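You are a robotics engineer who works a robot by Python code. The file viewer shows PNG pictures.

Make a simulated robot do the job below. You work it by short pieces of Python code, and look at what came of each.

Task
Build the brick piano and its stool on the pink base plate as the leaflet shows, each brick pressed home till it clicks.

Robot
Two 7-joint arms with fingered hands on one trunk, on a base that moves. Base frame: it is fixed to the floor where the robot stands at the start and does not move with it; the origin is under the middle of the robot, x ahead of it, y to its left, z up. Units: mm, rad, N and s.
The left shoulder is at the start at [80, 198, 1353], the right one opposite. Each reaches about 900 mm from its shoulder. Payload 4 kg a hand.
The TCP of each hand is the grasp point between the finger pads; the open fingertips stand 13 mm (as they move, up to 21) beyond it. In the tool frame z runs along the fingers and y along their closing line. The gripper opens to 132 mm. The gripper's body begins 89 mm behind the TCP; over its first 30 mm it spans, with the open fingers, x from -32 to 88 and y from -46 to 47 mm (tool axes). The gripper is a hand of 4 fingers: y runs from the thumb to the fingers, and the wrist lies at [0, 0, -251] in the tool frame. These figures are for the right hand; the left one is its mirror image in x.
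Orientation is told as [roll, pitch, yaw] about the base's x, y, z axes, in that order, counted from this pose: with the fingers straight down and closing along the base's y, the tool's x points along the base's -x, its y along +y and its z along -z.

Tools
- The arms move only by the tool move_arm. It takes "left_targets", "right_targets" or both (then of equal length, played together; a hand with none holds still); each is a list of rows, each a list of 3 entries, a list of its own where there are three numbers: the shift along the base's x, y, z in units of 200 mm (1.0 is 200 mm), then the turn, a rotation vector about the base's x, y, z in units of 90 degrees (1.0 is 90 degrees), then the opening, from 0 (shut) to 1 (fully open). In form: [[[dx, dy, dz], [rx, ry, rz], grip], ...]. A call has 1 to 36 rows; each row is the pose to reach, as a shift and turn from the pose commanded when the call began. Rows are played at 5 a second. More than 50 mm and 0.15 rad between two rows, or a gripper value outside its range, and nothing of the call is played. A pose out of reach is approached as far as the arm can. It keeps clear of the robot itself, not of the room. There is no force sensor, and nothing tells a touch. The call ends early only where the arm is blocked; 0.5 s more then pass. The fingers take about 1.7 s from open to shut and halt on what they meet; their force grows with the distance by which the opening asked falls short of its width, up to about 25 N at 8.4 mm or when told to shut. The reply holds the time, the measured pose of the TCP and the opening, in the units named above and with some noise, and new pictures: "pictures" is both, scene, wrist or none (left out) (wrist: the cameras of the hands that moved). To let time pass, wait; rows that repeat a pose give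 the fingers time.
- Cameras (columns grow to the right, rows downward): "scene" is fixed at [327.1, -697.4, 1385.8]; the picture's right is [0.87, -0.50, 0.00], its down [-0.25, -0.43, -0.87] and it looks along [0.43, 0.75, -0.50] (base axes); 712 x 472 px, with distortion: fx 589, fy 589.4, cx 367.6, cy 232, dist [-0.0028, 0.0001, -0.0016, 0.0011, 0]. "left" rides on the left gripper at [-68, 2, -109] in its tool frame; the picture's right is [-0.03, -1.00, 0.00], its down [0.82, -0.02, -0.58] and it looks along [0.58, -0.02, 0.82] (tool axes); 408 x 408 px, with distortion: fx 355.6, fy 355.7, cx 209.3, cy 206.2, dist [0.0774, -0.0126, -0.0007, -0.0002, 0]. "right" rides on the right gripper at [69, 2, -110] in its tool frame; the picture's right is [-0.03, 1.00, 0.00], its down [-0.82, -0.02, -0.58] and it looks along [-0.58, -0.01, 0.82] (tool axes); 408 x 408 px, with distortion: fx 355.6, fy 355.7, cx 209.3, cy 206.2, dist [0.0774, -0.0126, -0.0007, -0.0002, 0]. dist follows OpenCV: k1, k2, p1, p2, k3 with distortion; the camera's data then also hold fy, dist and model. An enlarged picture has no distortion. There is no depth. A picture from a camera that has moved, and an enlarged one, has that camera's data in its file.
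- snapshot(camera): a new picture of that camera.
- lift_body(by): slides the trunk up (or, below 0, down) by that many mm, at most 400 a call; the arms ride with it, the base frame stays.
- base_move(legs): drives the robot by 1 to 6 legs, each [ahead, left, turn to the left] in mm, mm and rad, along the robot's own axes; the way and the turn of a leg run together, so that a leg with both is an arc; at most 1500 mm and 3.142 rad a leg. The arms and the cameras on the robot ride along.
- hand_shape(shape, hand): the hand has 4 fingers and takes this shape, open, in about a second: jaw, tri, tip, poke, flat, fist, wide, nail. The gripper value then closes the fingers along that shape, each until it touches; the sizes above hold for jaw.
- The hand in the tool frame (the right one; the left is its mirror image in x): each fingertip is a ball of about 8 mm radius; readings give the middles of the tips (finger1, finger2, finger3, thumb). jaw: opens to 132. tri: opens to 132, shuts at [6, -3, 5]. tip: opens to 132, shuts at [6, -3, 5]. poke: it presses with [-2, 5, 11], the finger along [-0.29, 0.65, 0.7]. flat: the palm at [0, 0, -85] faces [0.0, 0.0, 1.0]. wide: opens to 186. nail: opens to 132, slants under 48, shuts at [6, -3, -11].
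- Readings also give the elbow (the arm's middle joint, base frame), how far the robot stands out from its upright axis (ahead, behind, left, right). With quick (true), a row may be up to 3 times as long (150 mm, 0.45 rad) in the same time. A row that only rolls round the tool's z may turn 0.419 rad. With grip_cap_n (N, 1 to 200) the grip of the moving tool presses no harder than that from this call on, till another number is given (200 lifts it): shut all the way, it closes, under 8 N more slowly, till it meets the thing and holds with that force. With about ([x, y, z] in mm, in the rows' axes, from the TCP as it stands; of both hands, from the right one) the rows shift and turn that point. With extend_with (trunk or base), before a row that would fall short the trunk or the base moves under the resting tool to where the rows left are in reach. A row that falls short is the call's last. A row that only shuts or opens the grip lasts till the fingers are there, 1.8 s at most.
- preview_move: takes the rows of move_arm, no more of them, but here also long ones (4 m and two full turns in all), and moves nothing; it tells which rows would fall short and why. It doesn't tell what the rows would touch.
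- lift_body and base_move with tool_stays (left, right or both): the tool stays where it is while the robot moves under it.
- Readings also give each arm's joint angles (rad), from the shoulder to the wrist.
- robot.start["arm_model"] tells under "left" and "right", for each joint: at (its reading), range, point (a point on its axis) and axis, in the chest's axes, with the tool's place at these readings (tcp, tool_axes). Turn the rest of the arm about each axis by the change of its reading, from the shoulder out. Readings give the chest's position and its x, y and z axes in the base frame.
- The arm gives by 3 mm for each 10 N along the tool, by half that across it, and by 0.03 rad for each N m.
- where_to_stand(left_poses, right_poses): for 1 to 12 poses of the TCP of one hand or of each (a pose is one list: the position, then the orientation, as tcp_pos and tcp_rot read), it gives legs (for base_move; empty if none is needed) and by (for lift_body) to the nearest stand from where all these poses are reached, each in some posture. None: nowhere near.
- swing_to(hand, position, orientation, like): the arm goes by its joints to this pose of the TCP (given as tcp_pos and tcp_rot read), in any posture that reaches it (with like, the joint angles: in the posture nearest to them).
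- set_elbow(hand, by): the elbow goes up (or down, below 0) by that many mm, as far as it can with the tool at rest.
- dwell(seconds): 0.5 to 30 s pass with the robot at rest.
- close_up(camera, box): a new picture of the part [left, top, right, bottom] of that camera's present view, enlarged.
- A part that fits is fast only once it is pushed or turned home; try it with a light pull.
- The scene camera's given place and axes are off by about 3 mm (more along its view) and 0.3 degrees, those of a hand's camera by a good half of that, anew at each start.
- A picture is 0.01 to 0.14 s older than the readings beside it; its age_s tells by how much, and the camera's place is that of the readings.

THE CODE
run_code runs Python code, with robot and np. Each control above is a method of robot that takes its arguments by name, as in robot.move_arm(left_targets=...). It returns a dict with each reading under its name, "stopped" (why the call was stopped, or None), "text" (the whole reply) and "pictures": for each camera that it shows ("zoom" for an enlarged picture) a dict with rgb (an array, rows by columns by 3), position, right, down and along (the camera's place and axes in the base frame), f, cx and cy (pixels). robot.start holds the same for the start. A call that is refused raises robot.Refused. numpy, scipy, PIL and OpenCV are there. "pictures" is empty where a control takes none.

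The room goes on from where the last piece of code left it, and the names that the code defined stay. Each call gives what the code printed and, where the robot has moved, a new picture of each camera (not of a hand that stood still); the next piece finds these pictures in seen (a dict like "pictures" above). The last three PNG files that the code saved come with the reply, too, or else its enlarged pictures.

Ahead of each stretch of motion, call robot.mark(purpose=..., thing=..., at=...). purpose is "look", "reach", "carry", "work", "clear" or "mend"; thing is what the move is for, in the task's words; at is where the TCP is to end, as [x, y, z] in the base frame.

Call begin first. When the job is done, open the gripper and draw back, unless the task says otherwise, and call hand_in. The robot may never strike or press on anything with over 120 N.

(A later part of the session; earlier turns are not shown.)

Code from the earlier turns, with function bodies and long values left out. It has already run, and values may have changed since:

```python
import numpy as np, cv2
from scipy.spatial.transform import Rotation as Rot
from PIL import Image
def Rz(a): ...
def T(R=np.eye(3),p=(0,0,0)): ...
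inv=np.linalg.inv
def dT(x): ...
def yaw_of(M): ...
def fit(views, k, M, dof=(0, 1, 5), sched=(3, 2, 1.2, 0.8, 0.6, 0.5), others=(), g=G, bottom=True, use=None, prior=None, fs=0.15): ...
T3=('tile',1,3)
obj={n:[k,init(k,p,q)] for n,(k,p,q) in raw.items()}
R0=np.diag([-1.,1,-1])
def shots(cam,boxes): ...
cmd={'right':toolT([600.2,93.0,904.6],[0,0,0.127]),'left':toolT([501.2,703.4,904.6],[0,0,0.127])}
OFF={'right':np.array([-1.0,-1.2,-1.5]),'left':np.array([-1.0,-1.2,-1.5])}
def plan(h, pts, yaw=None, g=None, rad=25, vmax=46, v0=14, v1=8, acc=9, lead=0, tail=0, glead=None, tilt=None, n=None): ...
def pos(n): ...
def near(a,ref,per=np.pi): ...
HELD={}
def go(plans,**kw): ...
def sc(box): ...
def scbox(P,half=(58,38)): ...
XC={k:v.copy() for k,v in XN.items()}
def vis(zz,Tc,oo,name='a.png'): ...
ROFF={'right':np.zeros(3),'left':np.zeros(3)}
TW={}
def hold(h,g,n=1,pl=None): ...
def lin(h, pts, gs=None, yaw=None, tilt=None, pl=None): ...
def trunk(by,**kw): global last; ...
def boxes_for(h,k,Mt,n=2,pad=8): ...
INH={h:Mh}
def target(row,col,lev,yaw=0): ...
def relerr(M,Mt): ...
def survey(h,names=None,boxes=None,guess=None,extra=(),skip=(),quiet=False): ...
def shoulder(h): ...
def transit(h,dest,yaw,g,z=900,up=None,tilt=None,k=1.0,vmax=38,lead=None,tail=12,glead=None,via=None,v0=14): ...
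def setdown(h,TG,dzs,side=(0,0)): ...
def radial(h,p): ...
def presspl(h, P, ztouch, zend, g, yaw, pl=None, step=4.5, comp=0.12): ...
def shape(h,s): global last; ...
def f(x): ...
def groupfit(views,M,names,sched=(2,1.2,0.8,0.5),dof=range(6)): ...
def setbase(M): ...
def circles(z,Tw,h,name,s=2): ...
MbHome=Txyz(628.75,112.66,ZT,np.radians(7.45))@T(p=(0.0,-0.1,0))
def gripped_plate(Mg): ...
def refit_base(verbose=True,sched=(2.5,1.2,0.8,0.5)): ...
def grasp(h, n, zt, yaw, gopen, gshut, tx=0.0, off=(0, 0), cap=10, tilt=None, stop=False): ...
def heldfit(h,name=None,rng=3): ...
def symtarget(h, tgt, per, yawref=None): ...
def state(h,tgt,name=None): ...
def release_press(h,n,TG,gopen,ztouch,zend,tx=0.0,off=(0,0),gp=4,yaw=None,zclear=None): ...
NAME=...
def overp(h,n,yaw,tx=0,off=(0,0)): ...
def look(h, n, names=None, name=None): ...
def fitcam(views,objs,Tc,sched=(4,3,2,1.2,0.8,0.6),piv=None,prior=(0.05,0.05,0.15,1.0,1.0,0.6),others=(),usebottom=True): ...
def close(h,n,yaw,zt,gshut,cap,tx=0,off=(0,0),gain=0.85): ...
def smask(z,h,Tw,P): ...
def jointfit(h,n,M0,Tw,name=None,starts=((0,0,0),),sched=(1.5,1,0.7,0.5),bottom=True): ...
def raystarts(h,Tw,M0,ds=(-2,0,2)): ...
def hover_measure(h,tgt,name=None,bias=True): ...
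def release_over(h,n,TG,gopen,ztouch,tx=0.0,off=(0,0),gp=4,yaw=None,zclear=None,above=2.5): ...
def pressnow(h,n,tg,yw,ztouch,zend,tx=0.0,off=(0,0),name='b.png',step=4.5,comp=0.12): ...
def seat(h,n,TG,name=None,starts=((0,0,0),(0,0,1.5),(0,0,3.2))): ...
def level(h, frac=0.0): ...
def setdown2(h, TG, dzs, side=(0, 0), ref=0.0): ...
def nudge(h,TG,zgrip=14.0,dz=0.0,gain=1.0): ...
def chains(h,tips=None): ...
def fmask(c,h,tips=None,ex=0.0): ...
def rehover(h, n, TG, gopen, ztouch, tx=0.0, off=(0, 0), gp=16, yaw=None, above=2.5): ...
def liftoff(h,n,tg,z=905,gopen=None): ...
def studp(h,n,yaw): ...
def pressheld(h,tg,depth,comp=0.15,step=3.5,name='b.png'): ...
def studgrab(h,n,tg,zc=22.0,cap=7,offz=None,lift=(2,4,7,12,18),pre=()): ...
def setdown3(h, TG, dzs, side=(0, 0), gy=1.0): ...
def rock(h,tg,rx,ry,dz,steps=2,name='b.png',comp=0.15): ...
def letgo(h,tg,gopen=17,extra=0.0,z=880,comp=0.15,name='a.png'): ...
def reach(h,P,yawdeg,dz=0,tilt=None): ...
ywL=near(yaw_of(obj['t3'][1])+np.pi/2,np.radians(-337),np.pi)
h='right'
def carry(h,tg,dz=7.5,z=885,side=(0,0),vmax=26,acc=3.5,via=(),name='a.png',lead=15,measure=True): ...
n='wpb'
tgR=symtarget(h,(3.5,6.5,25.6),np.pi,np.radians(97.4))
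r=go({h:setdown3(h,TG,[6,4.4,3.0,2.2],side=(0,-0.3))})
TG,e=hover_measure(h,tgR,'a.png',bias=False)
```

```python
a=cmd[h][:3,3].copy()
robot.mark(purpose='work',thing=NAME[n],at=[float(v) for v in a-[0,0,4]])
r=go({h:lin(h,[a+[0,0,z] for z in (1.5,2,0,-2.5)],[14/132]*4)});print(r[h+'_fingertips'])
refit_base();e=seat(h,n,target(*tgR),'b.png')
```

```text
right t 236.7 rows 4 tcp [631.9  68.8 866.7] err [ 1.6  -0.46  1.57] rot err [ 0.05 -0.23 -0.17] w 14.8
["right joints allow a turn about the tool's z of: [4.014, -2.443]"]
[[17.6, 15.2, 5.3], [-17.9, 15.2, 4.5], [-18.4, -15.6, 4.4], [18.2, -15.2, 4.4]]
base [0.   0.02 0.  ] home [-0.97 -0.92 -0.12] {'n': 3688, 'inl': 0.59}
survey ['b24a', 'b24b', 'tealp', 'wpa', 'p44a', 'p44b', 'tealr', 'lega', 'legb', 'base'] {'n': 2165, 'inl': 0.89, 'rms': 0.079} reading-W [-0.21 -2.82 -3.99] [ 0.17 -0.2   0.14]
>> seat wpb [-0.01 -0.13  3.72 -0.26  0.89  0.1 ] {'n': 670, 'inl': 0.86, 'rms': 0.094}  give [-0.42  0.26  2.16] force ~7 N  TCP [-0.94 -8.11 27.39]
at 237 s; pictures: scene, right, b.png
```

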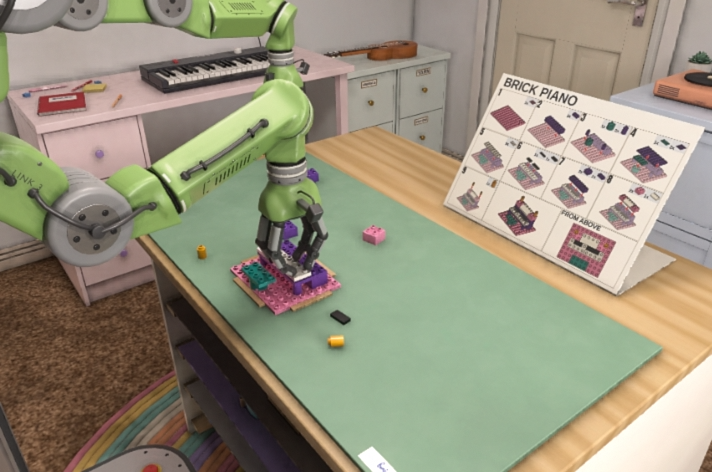

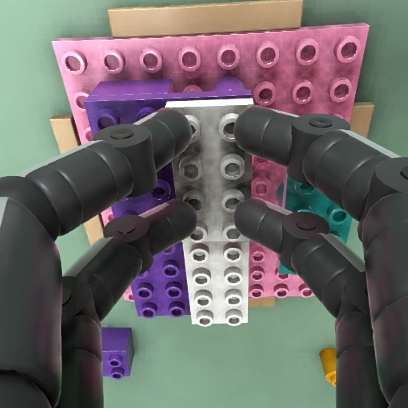

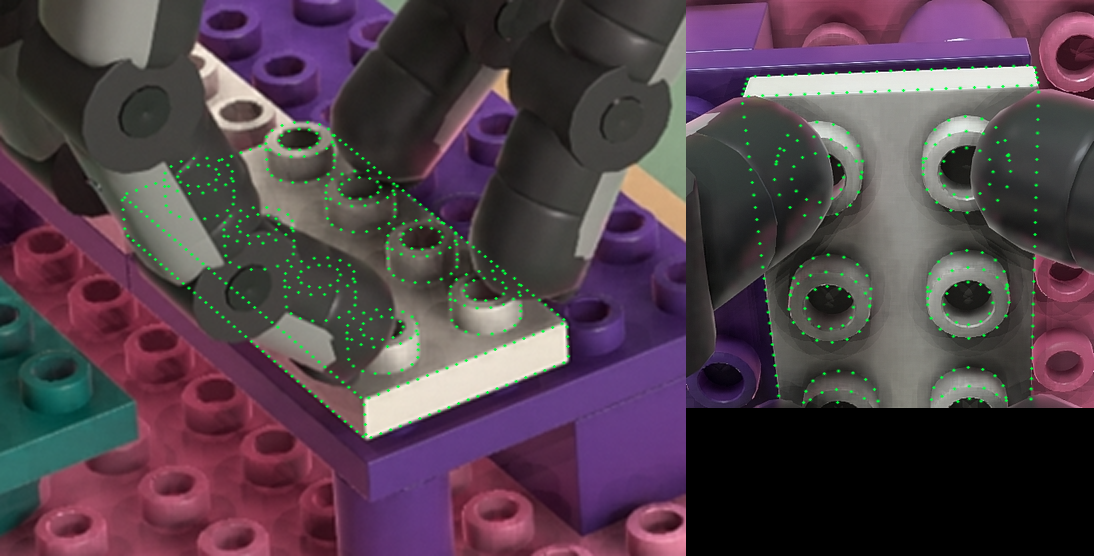

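```python
r=go({h:hold(h,4/132,1)},grip_cap_n=7);print(r[h+'_fingertips'])
e=rock(h,tgR,-1.3,0.0,20,steps=5,comp=0.15)
```

```text
right t 237.4 rows 1 tcp [632.2  68.9 867.2] err [ 1.9  -0.36  2.07] rot err [ 0.04 -0.11 -0.23] w 11.0
["right joints allow a turn about the tool's z of: [4.014, -2.443]"]
[[18.3, 12.9, 5.2], [-18.2, 13.2, 4.5], [-18.1, -14.6, 4.7], [17.8, -11.2, 4.8]]
right t 238.7 rows 5 tcp [631.7  70.  862.5] err [ 4.33  1.18 17.38] rot err [ 0.57 -0.9  -0.15] w 14.9
["right joints allow a turn about the tool's z of: [4.014, -2.443]"]
[[18.3, 12.6, 4.2], [-17.7, 14.2, 4.4], [-18.0, -15.6, 4.2], [18.0, -11.8, 4.6]]
base [-0.02 -0.04 -0.  ] home [-0.99 -0.96 -0.12] {'n': 3688, 'inl': 0.59}
survey ['b24a', 'b24b', 'tealp', 'wpa', 'p44a', 'p44b', 'tealr', 'lega', 'legb', 'base'] {'n': 2223, 'inl': 0.89, 'rms': 0.072} reading-W [-0.28 -1.86 -3.99] [ 0.16 -0.12  0.18]
>> seat wpb [-0.08 -0.07  0.03 -0.3  -0.22  0.02] {'n': 583, 'inl': 0.84, 'rms': 0.096}  give [ 2.39  0.94 17.96] force ~60 N  TCP [-1.02 -7.82 23.18]
at 239 s; pictures: scene, right, b.png
```

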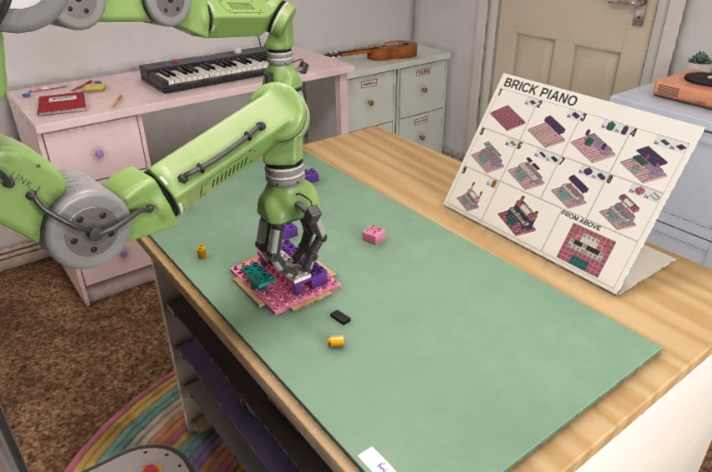

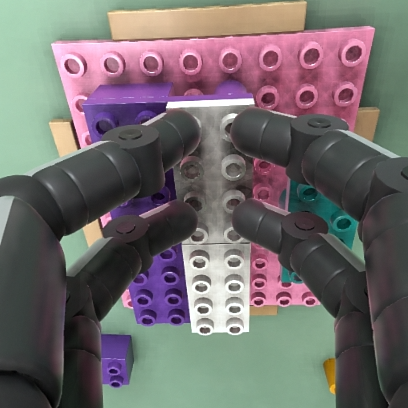

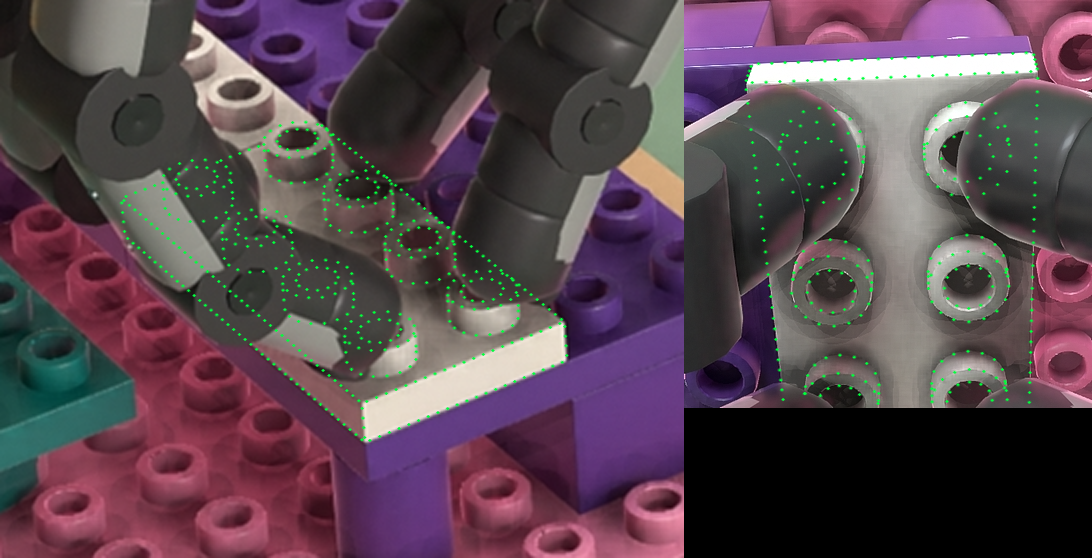

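```python
info=letgo(h,tgR,17,z=886)
assert info['inl']>0.55 and np.abs(relerr(obj['base'][1],MbHome)[:2]).max()<2
n='t2';ywR=near(yaw_of(obj[n][1])+np.pi/2,np.radians(100),np.pi);print(np.degrees(ywR),obj[n][0])
OFF[h]=np.array([-1.6,-2.0,-3.5]);ROFF[h]=np.radians([0.2,-0.1,0.1])
pR=overp(h,n,ywR,18)
robot.mark(purpose='reach',thing=NAME[n],at=[float(v) for v in pR+[0,0,20]])
r=go({h:transit(h,pR+[0,0,30],ywR,12/132,z=890,vmax=30,via=[])},grip_cap_n=4)
look(h,n,name='b.png')
```

```text
right t 240.7 rows 8 tcp [630.5  68.  886.1] err [ 0.74 -1.76  0.1 ] rot err [-0.03  0.07 -0.46] w 17.9
["right joints allow a turn about the tool's z of: [4.014, -2.269]"]
base [0.04 0.08 0.  ] home [-0.94 -0.88 -0.12] {'n': 3760, 'inl': 0.68}
check wpb [ 0.02 -0.17  0.1 ] {'n': 454, 'inl': 0.63, 'rms': 0.08}
104.65379611186582 ('tile', 1, 2)
right t 242.8 rows 7 tcp [656.4 -19.9 839.8] err [2.33 0.16 1.9 ] rot err [0.2  0.15 0.1 ] w 12.3
["right joints allow a turn about the tool's z of: [4.363, -1.047]"]
survey ['b24a', 'tealp', 'wpb', 'p44a', 'lega', 't2'] {'n': 1936, 'inl': 0.95, 'rms': 0.078} reading-W [ 0.46 -1.73 -2.97] [ 0.35 -0.11  0.25]
look t2 [-0.19 -0.09  0.07] {'n': 88, 'inl': 0.99, 'rms': 0.061} in tool [17.95  0.33 31.35] OFF [-1.87 -1.88 -4.87] [ 0.15 -0.25  0.16]
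at 243 s; pictures: scene, right, a.png, b.png
```

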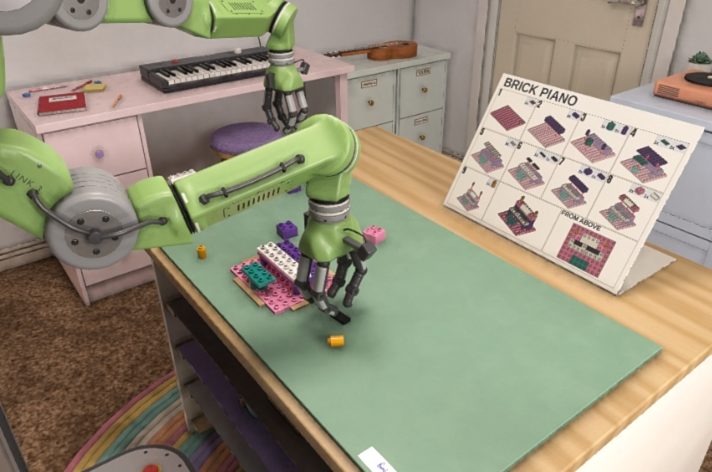

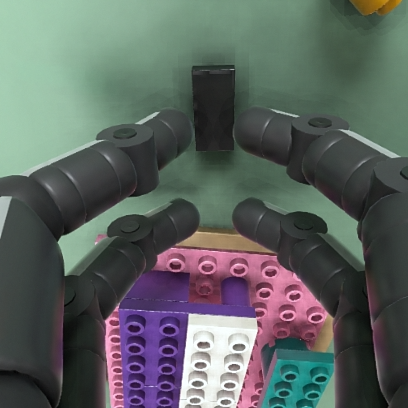

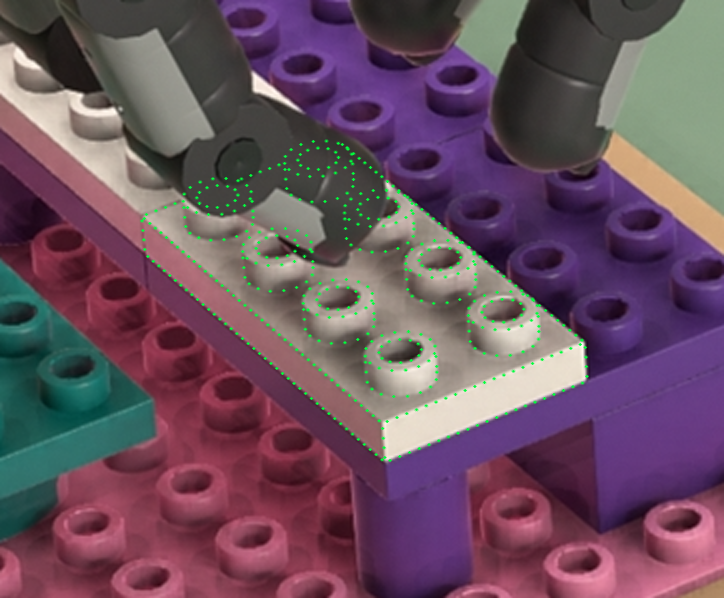

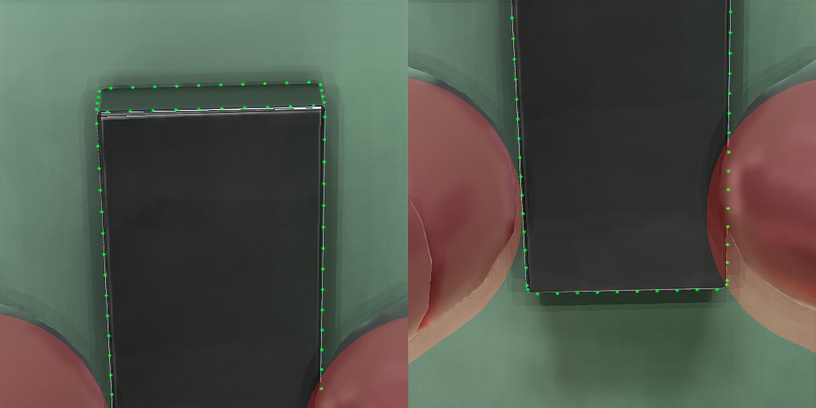

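```python
OFF[h][2]=-4.1
p=overp(h,n,ywR,18)+Rz(ywR)@R0@np.array([0,0.4,0])
r=go({h:lin(h,[p+[0,0,z] for z in (25.5,21.5,19.7)])});print(r[h+'_fingertips'])
look(h,n)
z=sc(scbox(pos(n)+[0,0,10],(36,24)));Image.fromarray(z['rgb']).save('b.png')
```

```text
right t 243.7 rows 3 tcp [654.1 -20.8 826.2] err [ 0.85 -0.63 -0.8 ] rot err [0.19 0.2  0.04] w 12.3
["right joints allow a turn about the tool's z of: [4.189, -1.396]"]
[[17.2, 14.5, 5.3], [-18.6, 14.1, 4.6], [-17.5, -13.8, 5.3], [17.7, -15.2, 6.1]]
survey ['b24a', 'tealp', 'wpb', 'p44a', 'lega', 't2', 'base'] {'n': 2806, 'inl': 0.88, 'rms': 0.081} reading-W [-0.83 -2.3  -3.77] [ 0.32 -0.16  0.27]
look t2 [ 0.    0.04 -0.37] {'n': 74, 'inl': 1.0, 'rms': 0.045} in tool [17.85 -0.76 18.52] OFF [-1.68 -1.67 -2.97] [ 0.13 -0.36  0.23]
at 244 s; pictures: scene, right, b.png
```

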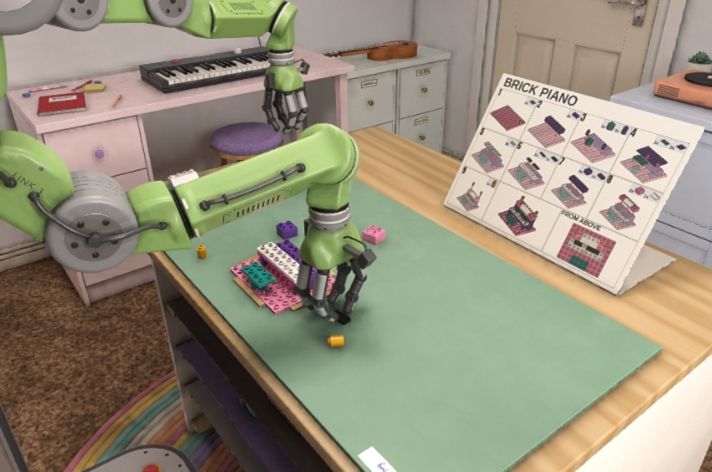

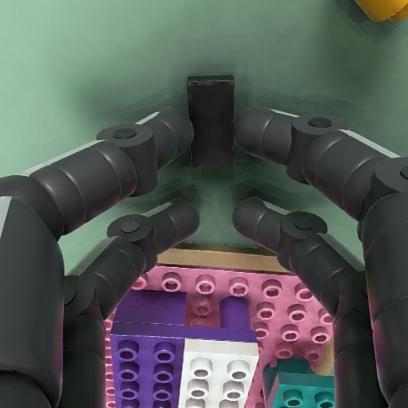

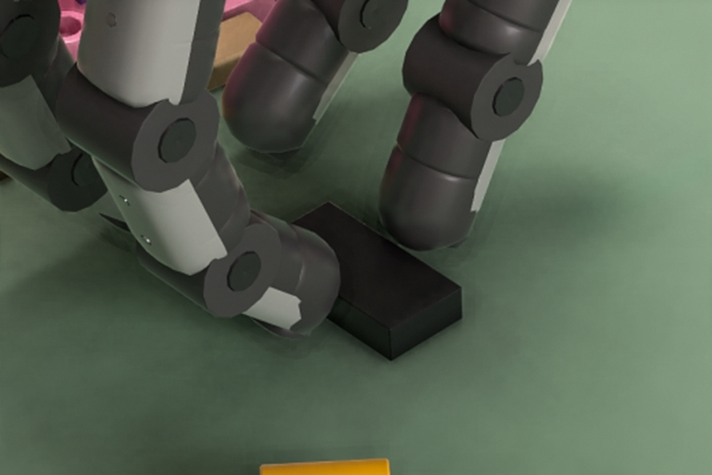

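```python
r=go({h:hold(h,0,1)},grip_cap_n=4);print(r[h+'_fingertips'])
O=OFF[h].copy();look(h,n);OFF[h]=O
HELD[h]=n;INH[h]=inv(TW[h])@obj[n][1];a=cmd[h][:3,3].copy()
robot.mark(purpose='carry',thing=NAME[n],at=[float(v) for v in target(3,2.5,32)[:3,3]+[0,-18,16]])
r=go({h:lin(h,[a+[0,0,z] for z in (3,8,16)])});print(r[h+'_fingertips'])
heldfit(h,'a.png')
z=sc(scbox(pos(n)+[0,0,20],(36,24)));Image.fromarray(z['rgb']).save('b.png')
```

```text
right t 244.6 rows 1 tcp [654.1 -20.8 826.5] err [ 0.85 -0.63 -0.5 ] rot err [0.08 0.17 0.04] w 3.6
["right joints allow a turn about the tool's z of: [4.189, -1.396]"]
[[17.9, 11.6, 5.0], [-18.1, 7.1, 5.8], [-17.6, -7.1, 6.0], [18.1, -11.6, 4.9]]
survey ['b24a', 'tealp', 'wpb', 'p44a', 'lega', 't2', 'base'] {'n': 2651, 'inl': 0.83, 'rms': 0.082} reading-W [-0.84 -2.34 -3.87] [ 0.27 -0.15  0.29]
look t2 [-1.19  0.02 -0.01] {'n': 61, 'inl': 0.98, 'rms': 0.04} in tool [17.83  0.45 18.95] OFF [-1.69 -1.71 -3.37] [ 0.2  -0.32  0.25]
right t 245.6 rows 3 tcp [654.2 -21.2 843.1] err [ 0.95 -1.03  0.1 ] rot err [ 0.08  0.17 -0.13] w 3.2
["right joints allow a turn about the tool's z of: [4.363, -1.047]"]
[[18.1, 8.7, 4.3], [-18.9, 6.2, 4.1], [-18.2, -5.1, 3.8], [18.2, -6.3, 4.6]]
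held t2 pos [17.62 -0.24 20.17] change [ 0.69  0.22 -1.23 -2.13  1.13  0.27] {'n': 51, 'inl': 0.98, 'rms': 0.06}
at 246 s; pictures: scene, right, a.png, b.png
```

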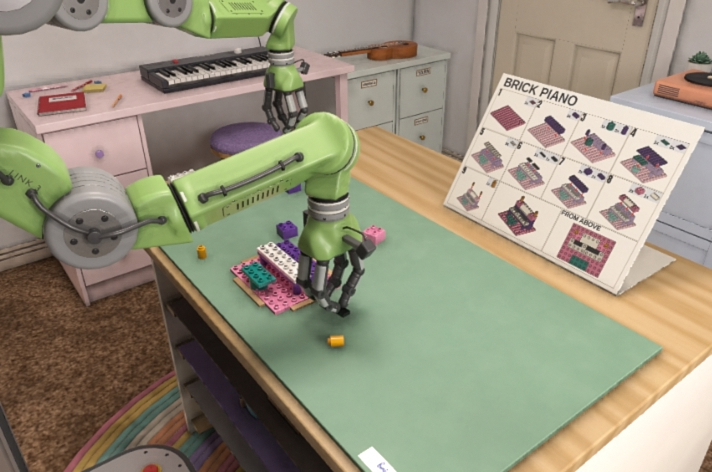

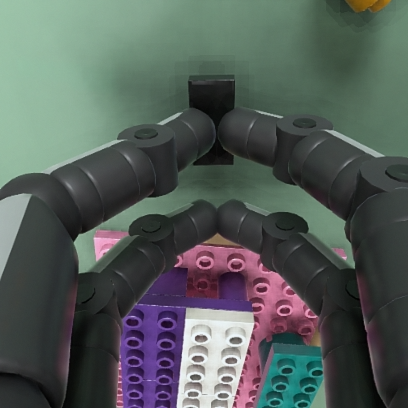

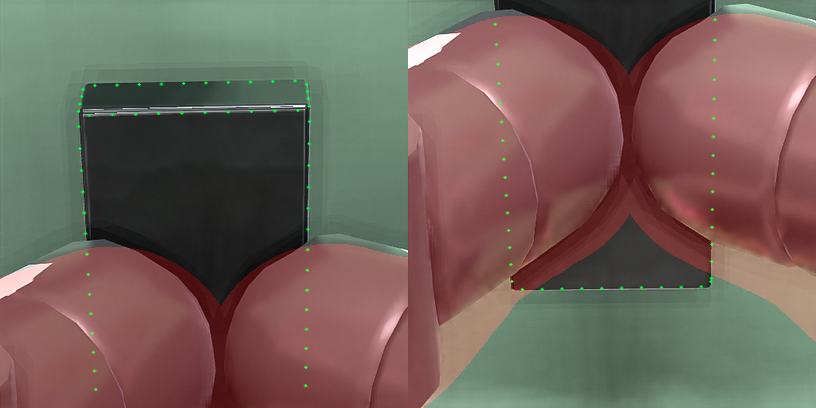

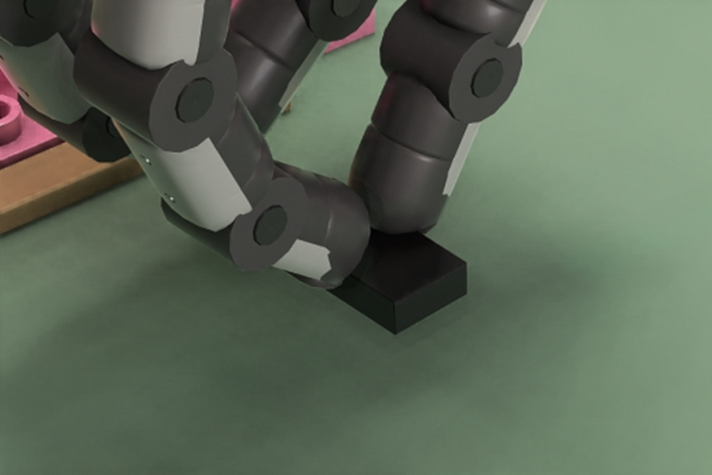

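```python
tgR=symtarget(h,(3,2.5,32),np.pi,np.radians(97.4));print(tgR)
OFF[h]=np.array([-1.4,-2.0,-4.0]);ROFF[h]=np.radians([0.1,-0.1,0.1])
TG,e=carry(h,tgR,dz=7.5,z=890,lead=25)
```

```text
(3, 2.5, 32, np.float64(0.0))
[627.72 158.95 874.03] 97.32186984482014 [ 2.39 -0.73 -0.  ] [ 0.1 -0.1  0.1]
right t 248.9 rows 14 tcp [628.1 157.7 872.9] err [ 0.38 -1.25 -1.13] rot err [ 0.02  0.06 -0.48] w 3.2
["right joints allow a turn about the tool's z of: [3.84, -2.618]"]
base [-0.02 -0.02 -0.01] home [-0.96 -0.9  -0.13] {'n': 3760, 'inl': 0.79}
held t2 pos [17.7  -0.28 20.12] change [ 0.04 -0.08  0.05  0.15  0.34 -0.04] {'n': 52, 'inl': 1.0, 'rms': 0.058}
survey ['b24b', 'tealp', 'wpa', 'p44b', 'tealr', 'legb', 'base'] {'n': 2090, 'inl': 0.81, 'rms': 0.105} reading-W [-1.92 -2.66 -4.23] [ 0.08 -0.03  0.06]
>> err(plate axes) [ 0.46 -1.19  6.59 -1.36  1.11 -0.49] {'n': 121, 'inl': 0.9, 'rms': 0.05} in hand [17.35 -0.29 20.83] give [ 0.91 -0.6  -0.9 ]
at 249 s; pictures: scene, right, a.png
```

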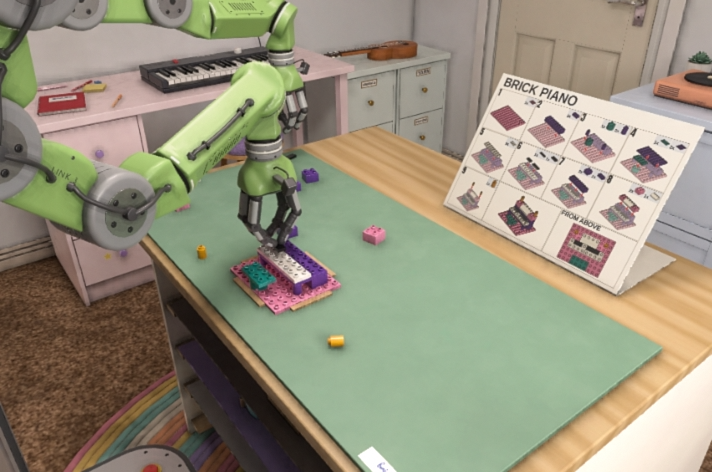

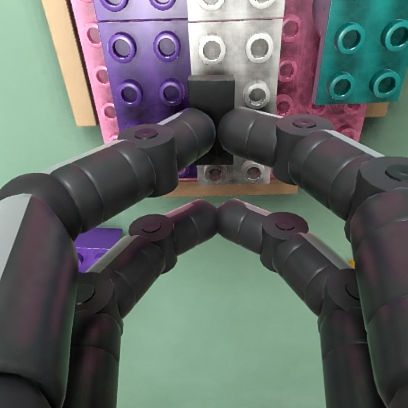

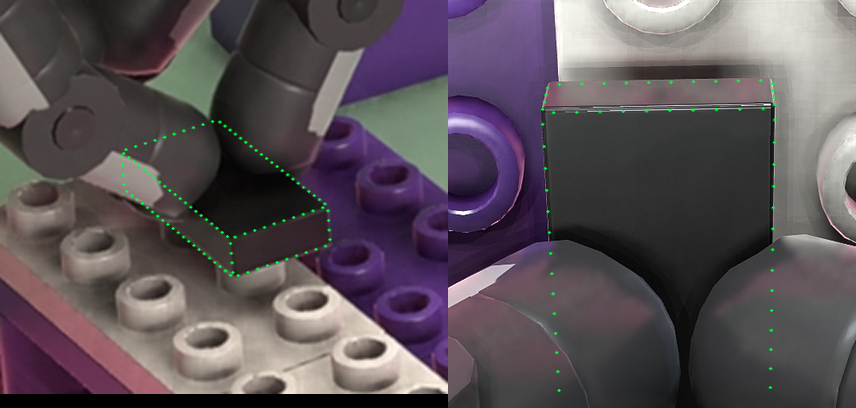

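```python
r=go({h:setdown3(h,TG,[6,4.6,3.2,2.2])});print(r[h+'_fingertips'])
TG,e=hover_measure(h,tgR,'a.png',bias=False)
```

```text
right t 250.0 rows 4 tcp [628.4 158.9 869.6] err [ 1.44 -1.16 -0.04] rot err [-0.16  0.09 -0.47] w 3.2
["right joints allow a turn about the tool's z of: [3.84, -2.618]"]
[[18.1, 8.7, 4.3], [-18.9, 6.2, 4.1], [-18.2, -5.1, 3.8], [18.2, -6.3, 4.6]]
base [-0.01  0.03  0.01] home [-0.96 -0.87 -0.12] {'n': 3760, 'inl': 0.79}
held t2 pos [17.74 -0.23 20.19] change [-0.07 -0.4   0.63 -0.62  0.11  0.16] {'n': 51, 'inl': 0.98, 'rms': 0.055}
survey ['b24b', 'tealp', 'wpa', 'p44b', 'tealr', 'legb', 'b22a', 'base'] {'n': 1999, 'inl': 0.82, 'rms': 0.101} reading-W [-0.88 -3.01 -3.29] [-0.05 -0.07  0.04]
>> err(plate axes) [-0.04 -0.08  3.17 -2.6   1.01  0.07] {'n': 119, 'inl': 0.89, 'rms': 0.064} in hand [17.83 -0.18 20.02] give [0.01 0.45 0.14]
at 250 s; pictures: scene, right, a.png
```

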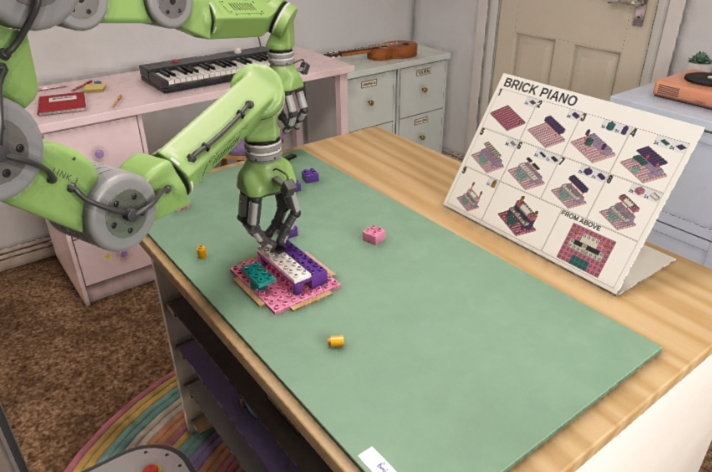

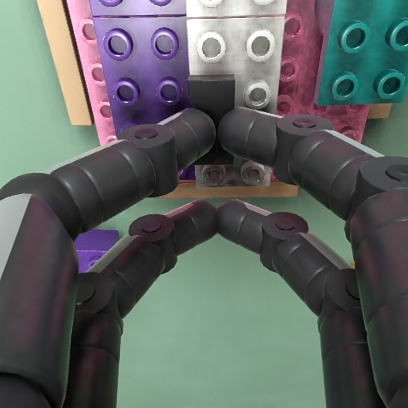

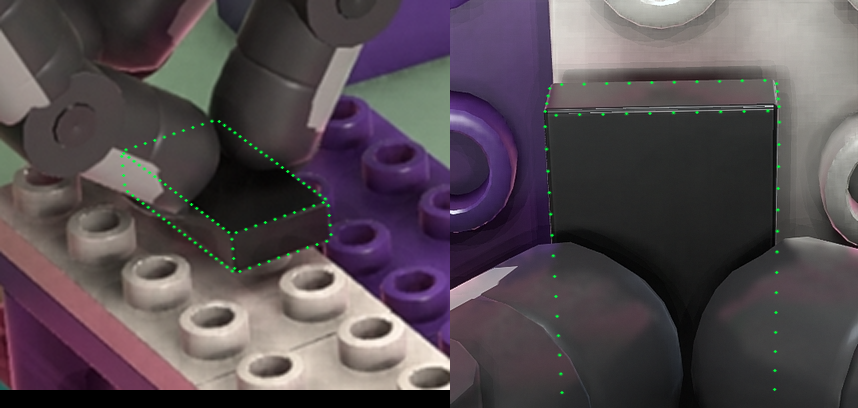

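```python
robot.mark(purpose='work',thing=NAME[n],at=[float(v) for v in cmd[h][:3,3]-[0,0,4]])
e=rock(h,tgR,0,0,10,steps=3,comp=0.08)
```

```text
right t 250.7 rows 3 tcp [628.3 159.5 864.5] err [ 2.02 -0.14  4.86] rot err [-0.15 -0.37 -0.35] w 3.7
["right joints allow a turn about the tool's z of: [3.84, -2.618]"]
[[18.1, 10.6, 3.6], [-18.9, 6.2, 4.1], [-18.2, -5.1, 3.8], [18.2, -6.3, 4.6]]
base [-0.01 -0.01  0.01] home [-0.97 -0.88 -0.11] {'n': 3759, 'inl': 0.78}
survey ['b24b', 'tealp', 'wpa', 'p44b', 'tealr', 'legb', 'b22a', 'base'] {'n': 1863, 'inl': 0.83, 'rms': 0.097} reading-W [-0.98 -2.41 -4.5 ] [ 0.03 -0.16  0.18]
>> seat t2 [-0.09  0.14 -0.48 -1.86  0.13  0.15] {'n': 81, 'inl': 0.91, 'rms': 0.05}  give [0.69 0.88 6.25] force ~21 N  TCP [-0.21 17.76 19.29]
at 251 s; pictures: scene, right, b.png
```

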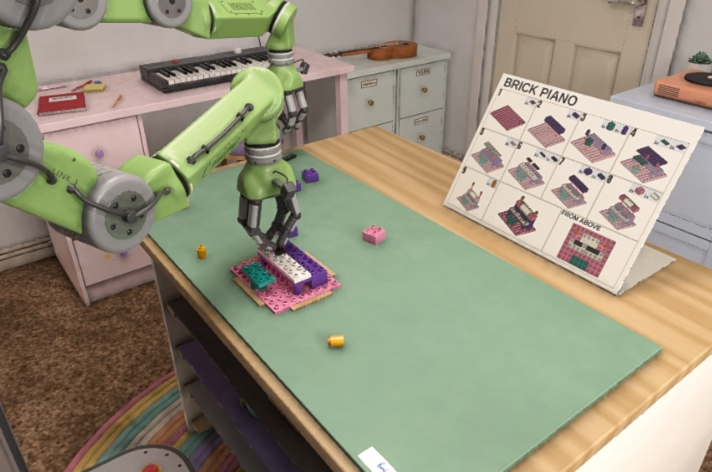

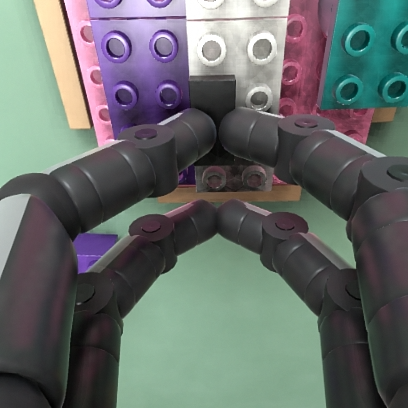

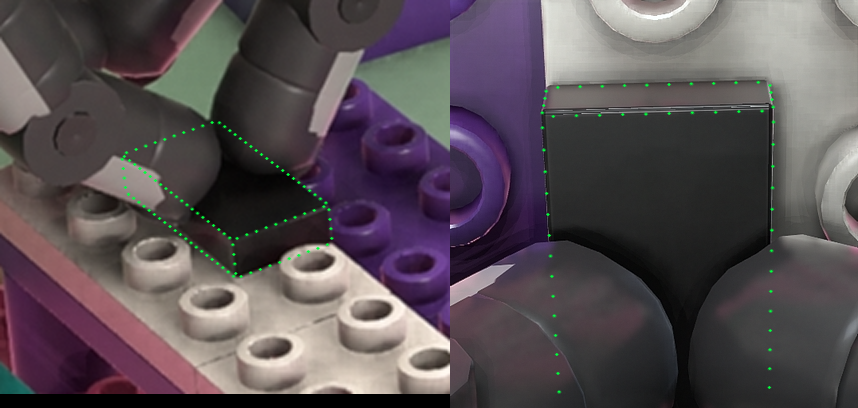

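```python
info=letgo(h,tgR,6,z=890)
Tw=survey(h,skip=['t2']);M,info=jointfit(h,'t2',target(*tgR),Tw,'b.png',starts=((0,0,0),(0,0,1.5)),bottom=False);print(relerr(M,target(*tgR)),info)
```

```text
right t 252.3 rows 6 tcp [629.1 160.4 888.3] err [ 2.13 -0.11 -1.7 ] rot err [ 0.12  0.06 -0.39] w 4.7
["right joints allow a turn about the tool's z of: [3.84, -2.618]"]
base [ 0.02  0.02 -0.01] home [-0.96 -0.86 -0.12] {'n': 3680, 'inl': 0.84}
check t2 [-0.37  0.06  0.29] {'n': 74, 'inl': 0.89, 'rms': 0.088}
survey ['b24b', 'tealp', 'wpa', 'p44b', 'tealr', 'legb', 'base'] {'n': 2102, 'inl': 0.86, 'rms': 0.088} reading-W [-0.5  -2.16 -4.89] [ 0.13 -0.03  0.09]
[-0.05  0.51 -0.46  0.42  0.73  0.16] {'n': 134, 'inl': 0.9, 'rms': 0.071}
at 252 s; pictures: scene, right, a.png, b.png
```

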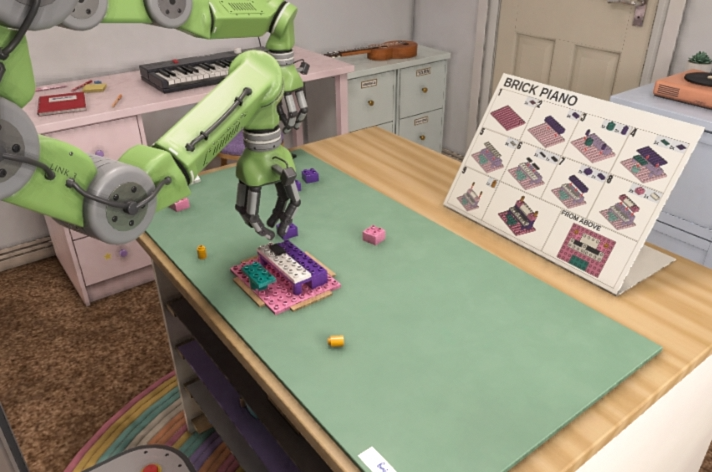

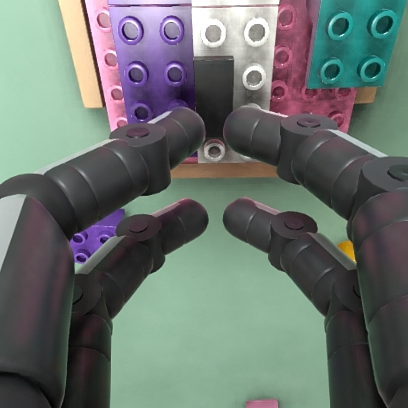

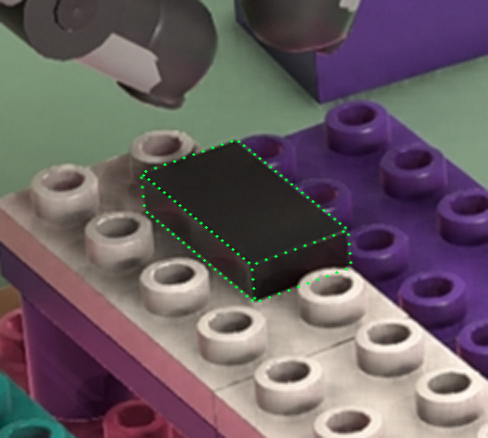

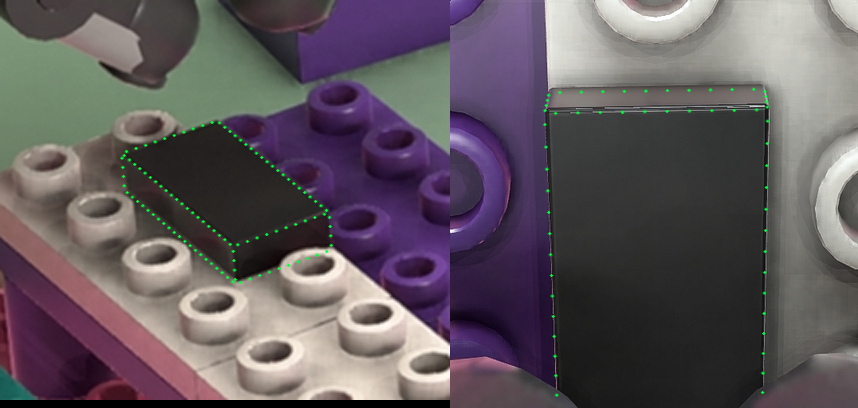

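```python
robot.mark(purpose='clear',thing=NAME['t2'],at=[770.,-100.,960.])
pl=plan('right',[np.r_[cmd['right'][:2,3],915],[690,30,950],[770,-100,960]],yaw=np.radians(112.5),g=14/132,rad=30,vmax=36,lead=20)
r=go({'right':pl})
h='left';n='t3'
look(h,n)
pL=overp(h,n,ywL,0);print(pL,cmd[h][:3,3])
robot.mark(purpose='reach',thing=NAME[n],at=[float(v) for v in pL+[0,0,19]])
trunk(-54)
look(h,n,name='a.png')
```

```text
right t 255.6 rows 12 tcp [ 772.2 -100.7  961.5] err [ 2.2 -0.7  1.5] rot err [ 0.08  0.21 -0.28] w 11.3
["right joints allow a turn about the tool's z of: [4.887, -1.571]"]
survey ['t3'] {'n': 104, 'inl': 0.88, 'rms': 0.074} reading-W [-1.39 -1.71 -6.26] [-0.02  0.02 -0.14]
look t3 [-0.04  0.01  0.01] {'n': 113, 'inl': 0.96, 'rms': 0.035} in tool [ 3.31  1.34 93.14] OFF [-1.71 -1.18 -6.15] [ 0.15  0.11 -0.34]
[845.8  604.42 805.25] [848.78 604.32 898.41]
trunk None [223.4, 172.5, 1278.4] [('right', array([ 0.8, -0.9,  1.7])), ('left', array([-0.18, -0.82,  0.99]))]
survey ['b22b', 't3'] {'n': 98, 'inl': 0.93, 'rms': 0.049} reading-W [-2.33 -2.37 -4.69] [-0.   -0.    0.03]
look t3 [-0.03  0.1  -0.06] {'n': 103, 'inl': 0.97, 'rms': 0.033} in tool [ 3.59  1.09 38.67] OFF [-2.15 -1.55 -5.68] [ 0.16  0.09 -0.17]
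at 257 s; pictures: scene, right, left, a.png
```

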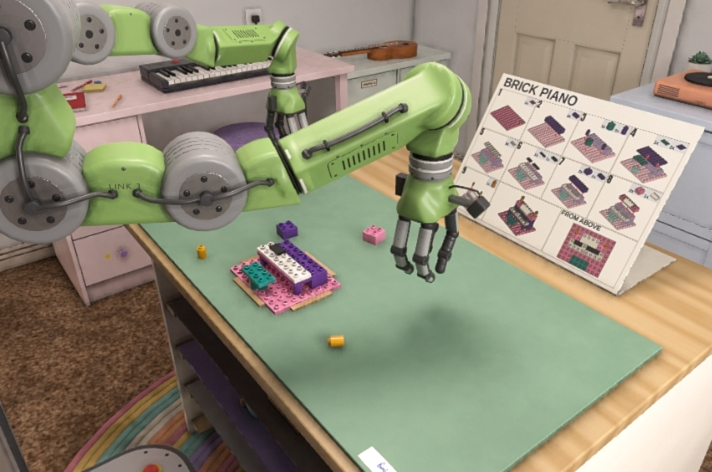

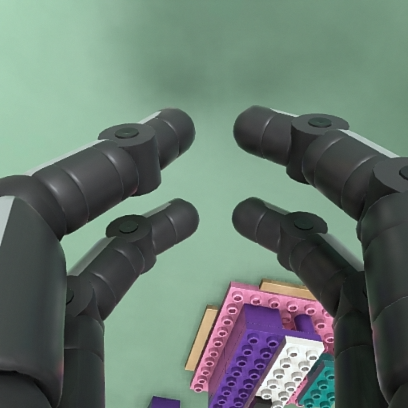

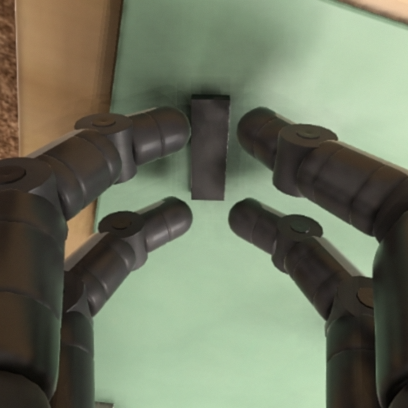

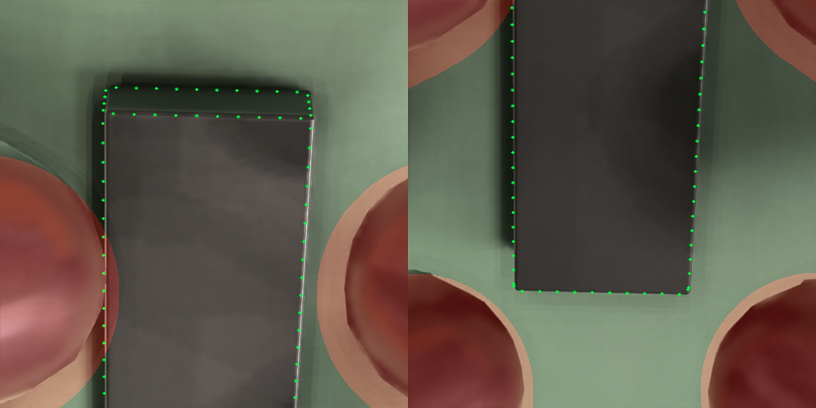

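```python
OFF[h][2]=-4.6
p=overp(h,n,ywL,0)+Rz(ywL)@R0@np.array([0,0.5,0])
r=go({h:lin(h,[p+[0,0,z] for z in (32,26,22,19.6)],[12/132]*4,yaw=ywL,tilt=ROFF[h])},grip_cap_n=4);print(r[h+'_fingertips'])
look(h,n,name='a.png')
```

```text
left t 258.2 rows 4 tcp [843.9 604.3 826.4] err [-1.18 -0.15  0.  ] rot err [0.24 0.14 0.32] w 12.1
["left joints allow a turn about the tool's z of: [0.873, -5.061]"]
[[-17.6, 14.5, 6.5], [18.2, 12.4, 4.8], [18.9, -13.8, 5.3], [-18.2, -13.8, 5.0]]
survey ['b22b', 't3'] {'n': 71, 'inl': 0.86, 'rms': 0.059} reading-W [-0.27 -0.33 -5.46] [-0.   -0.    0.05]
look t3 [-0.    1.91 -0.05] {'n': 78, 'inl': 0.9, 'rms': 0.052} in tool [-1.46 -0.6  20.45] OFF [ 0.91 -0.18 -5.46] [-0.24 -0.15 -0.27]
at 258 s; pictures: scene, left, a.png
```

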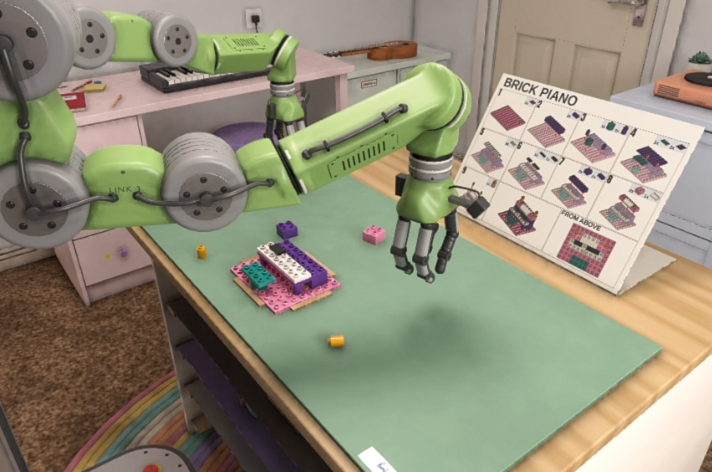

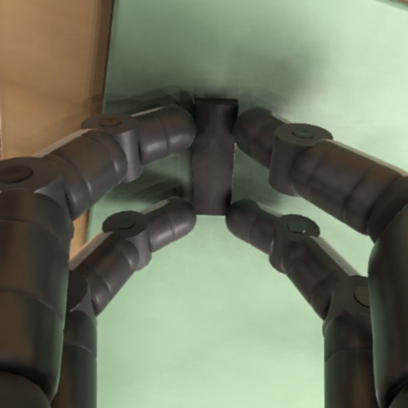

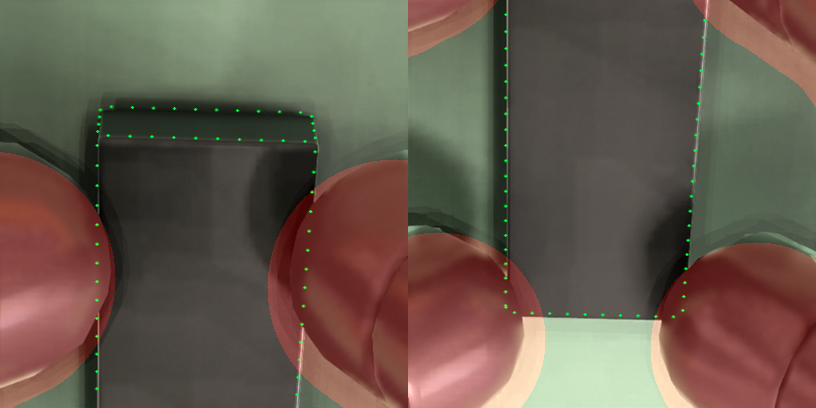

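```python
r=go({h:hold(h,0,2)},grip_cap_n=5);print(r[h+'_fingertips'])
HELD[h]=n;INH[h]=inv(TW[h])@obj[n][1];INH[h][:3,3]=[-0.5,-0.6,20.3];a=cmd[h][:3,3].copy()
robot.mark(purpose='carry',thing=NAME[n],at=[float(v) for v in target(3,6,32)[:3,3]+[0,0,16]])
r=go({h:lin(h,[a+[0,0,z] for z in (3,8,16)])});print(r[h+'_fingertips'])
heldfit(h,'a.png')
```

```text
left t 259.3 rows 2 tcp [845.1 604.4 827.8] err [ 0.02 -0.05  1.4 ] rot err [0.28 0.04 0.32] w 0.1
["left joints allow a turn about the tool's z of: [0.873, -5.061]"]
[[-18.2, 8.5, 6.5], [18.1, 8.7, 4.7], [17.2, -9.5, 6.3], [-17.4, -5.9, 4.8]]
left t 261.0 rows 3 tcp [845.8 602.4 844.8] err [ 0.72 -2.05  2.4 ] rot err [0.26 0.09 0.32] w 0.1
["left joints allow a turn about the tool's z of: [0.873, -5.061]"]
[[-18.8, 7.0, 4.2], [18.1, 8.7, 4.7], [17.2, -9.5, 6.3], [-17.8, -4.9, 4.8]]
held t3 pos [-0.94 -0.12 23.32] change [ 0.5  -0.43 -3.01 -2.61  0.5  -0.13] {'n': 52, 'inl': 0.96, 'rms': 0.039}
at 261 s; pictures: scene, left, a.png
```

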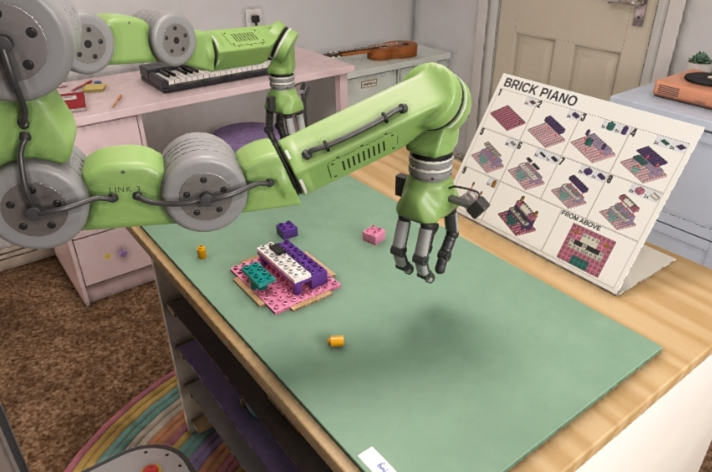

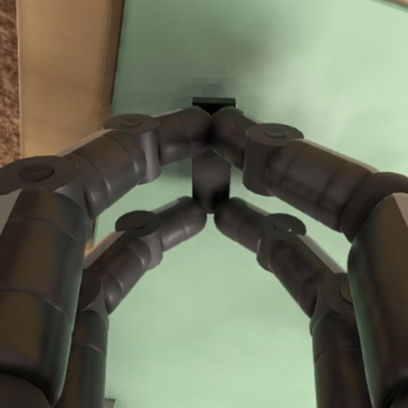

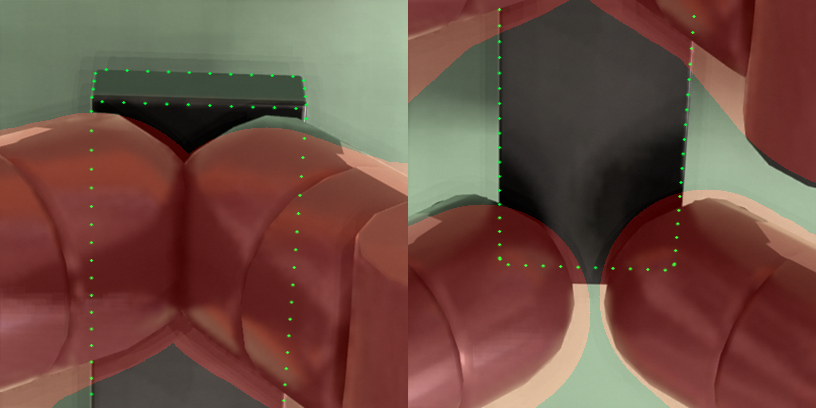

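```python
zz=[fmask(c,h) for c in shots(h,boxes_for(h,T3,INH[h],pad=16))]
for c in zz: c['mask']=np.ones_like(c['mask']) if False else c['mask']
res=[]
for dz in (-3,-1.5,0):
  for dx in (-1,1,2.5):
    for ry in (-5,-2,0):
        M0=T(Rot.from_rotvec([0,0,0]).as_matrix(),[dx,0,dz])@INH[h]@dT([0,0,0,np.radians(ry+2.6),0,0])
        M,info=fit([(c,XC[h]) for c in zz],T3,M0,dof=range(6),sched=(1.2,0.8,0.5),prior=[0.02,0.02,0.02,0.05,0.05,0.02])
        res.append((info['inl']*info['n'],M,info))
res.sort(key=lambda t:-t[0])
for s,M,info in res[:8]: print(s,M[:3,3],np.degrees(Rot.from_matrix(M[:3,:3]@INH[h][:3,:3].T).as_rotvec()),M[:3,2],info)
vis(zz,XC[h],[(T3,res[0][1])],'a.png')
a=robot.close_up(camera='left',box=[170,80,255,165])['pictures']['zoom']['rgb'];b=robot.close_up(camera='left',box=[170,150,255,235])['pictures']['zoom']['rgb']
im=np.hstack([a,b]).astype(float);Image.fromarray((255*(im/255)**0.55).astype(np.uint8)).save('b.png')
```

```text
53.010000000000005 [ 1.3   0.15 22.63] [-2.87  3.66  0.06] [-0.02 -0.03 -1.  ] {'n': 57, 'inl': 0.93, 'rms': 0.021}
50.220000000000006 [ 1.18  0.15 22.52] [-2.88  3.17  0.1 ] [-0.01 -0.03 -1.  ] {'n': 54, 'inl': 0.93, 'rms': 0.022}
49.98 [-0.89 -0.13 23.42] [ 0.02  0.08 -0.03] [ 0.05  0.02 -1.  ] {'n': 51, 'inl': 0.98, 'rms': 0.041}
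49.98 [-0.4  -0.11 22.99] [-0.4   4.58  0.01] [-0.03  0.01 -1.  ] {'n': 51, 'inl': 0.98, 'rms': 0.017}
49.98 [-0.9  -0.13 23.4 ] [ 0.01  0.05 -0.03] [ 0.05  0.02 -1.  ] {'n': 51, 'inl': 0.98, 'rms': 0.042}
49.98 [-0.4  -0.11 23.  ] [-0.41  4.57  0.01] [-0.03  0.01 -1.  ] {'n': 51, 'inl': 0.98, 'rms': 0.017}
49.98 [-0.39 -0.11 23.02] [-0.36  4.58  0.01] [-0.03  0.01 -1.  ] {'n': 51, 'inl': 0.98, 'rms': 0.018}
49.98 [-0.88 -0.13 23.42] [ 0.02  0.1  -0.03] [ 0.04  0.02 -1.  ] {'n': 51, 'inl': 0.98, 'rms': 0.042}
at 261 s; pictures: a.png, b.png
```

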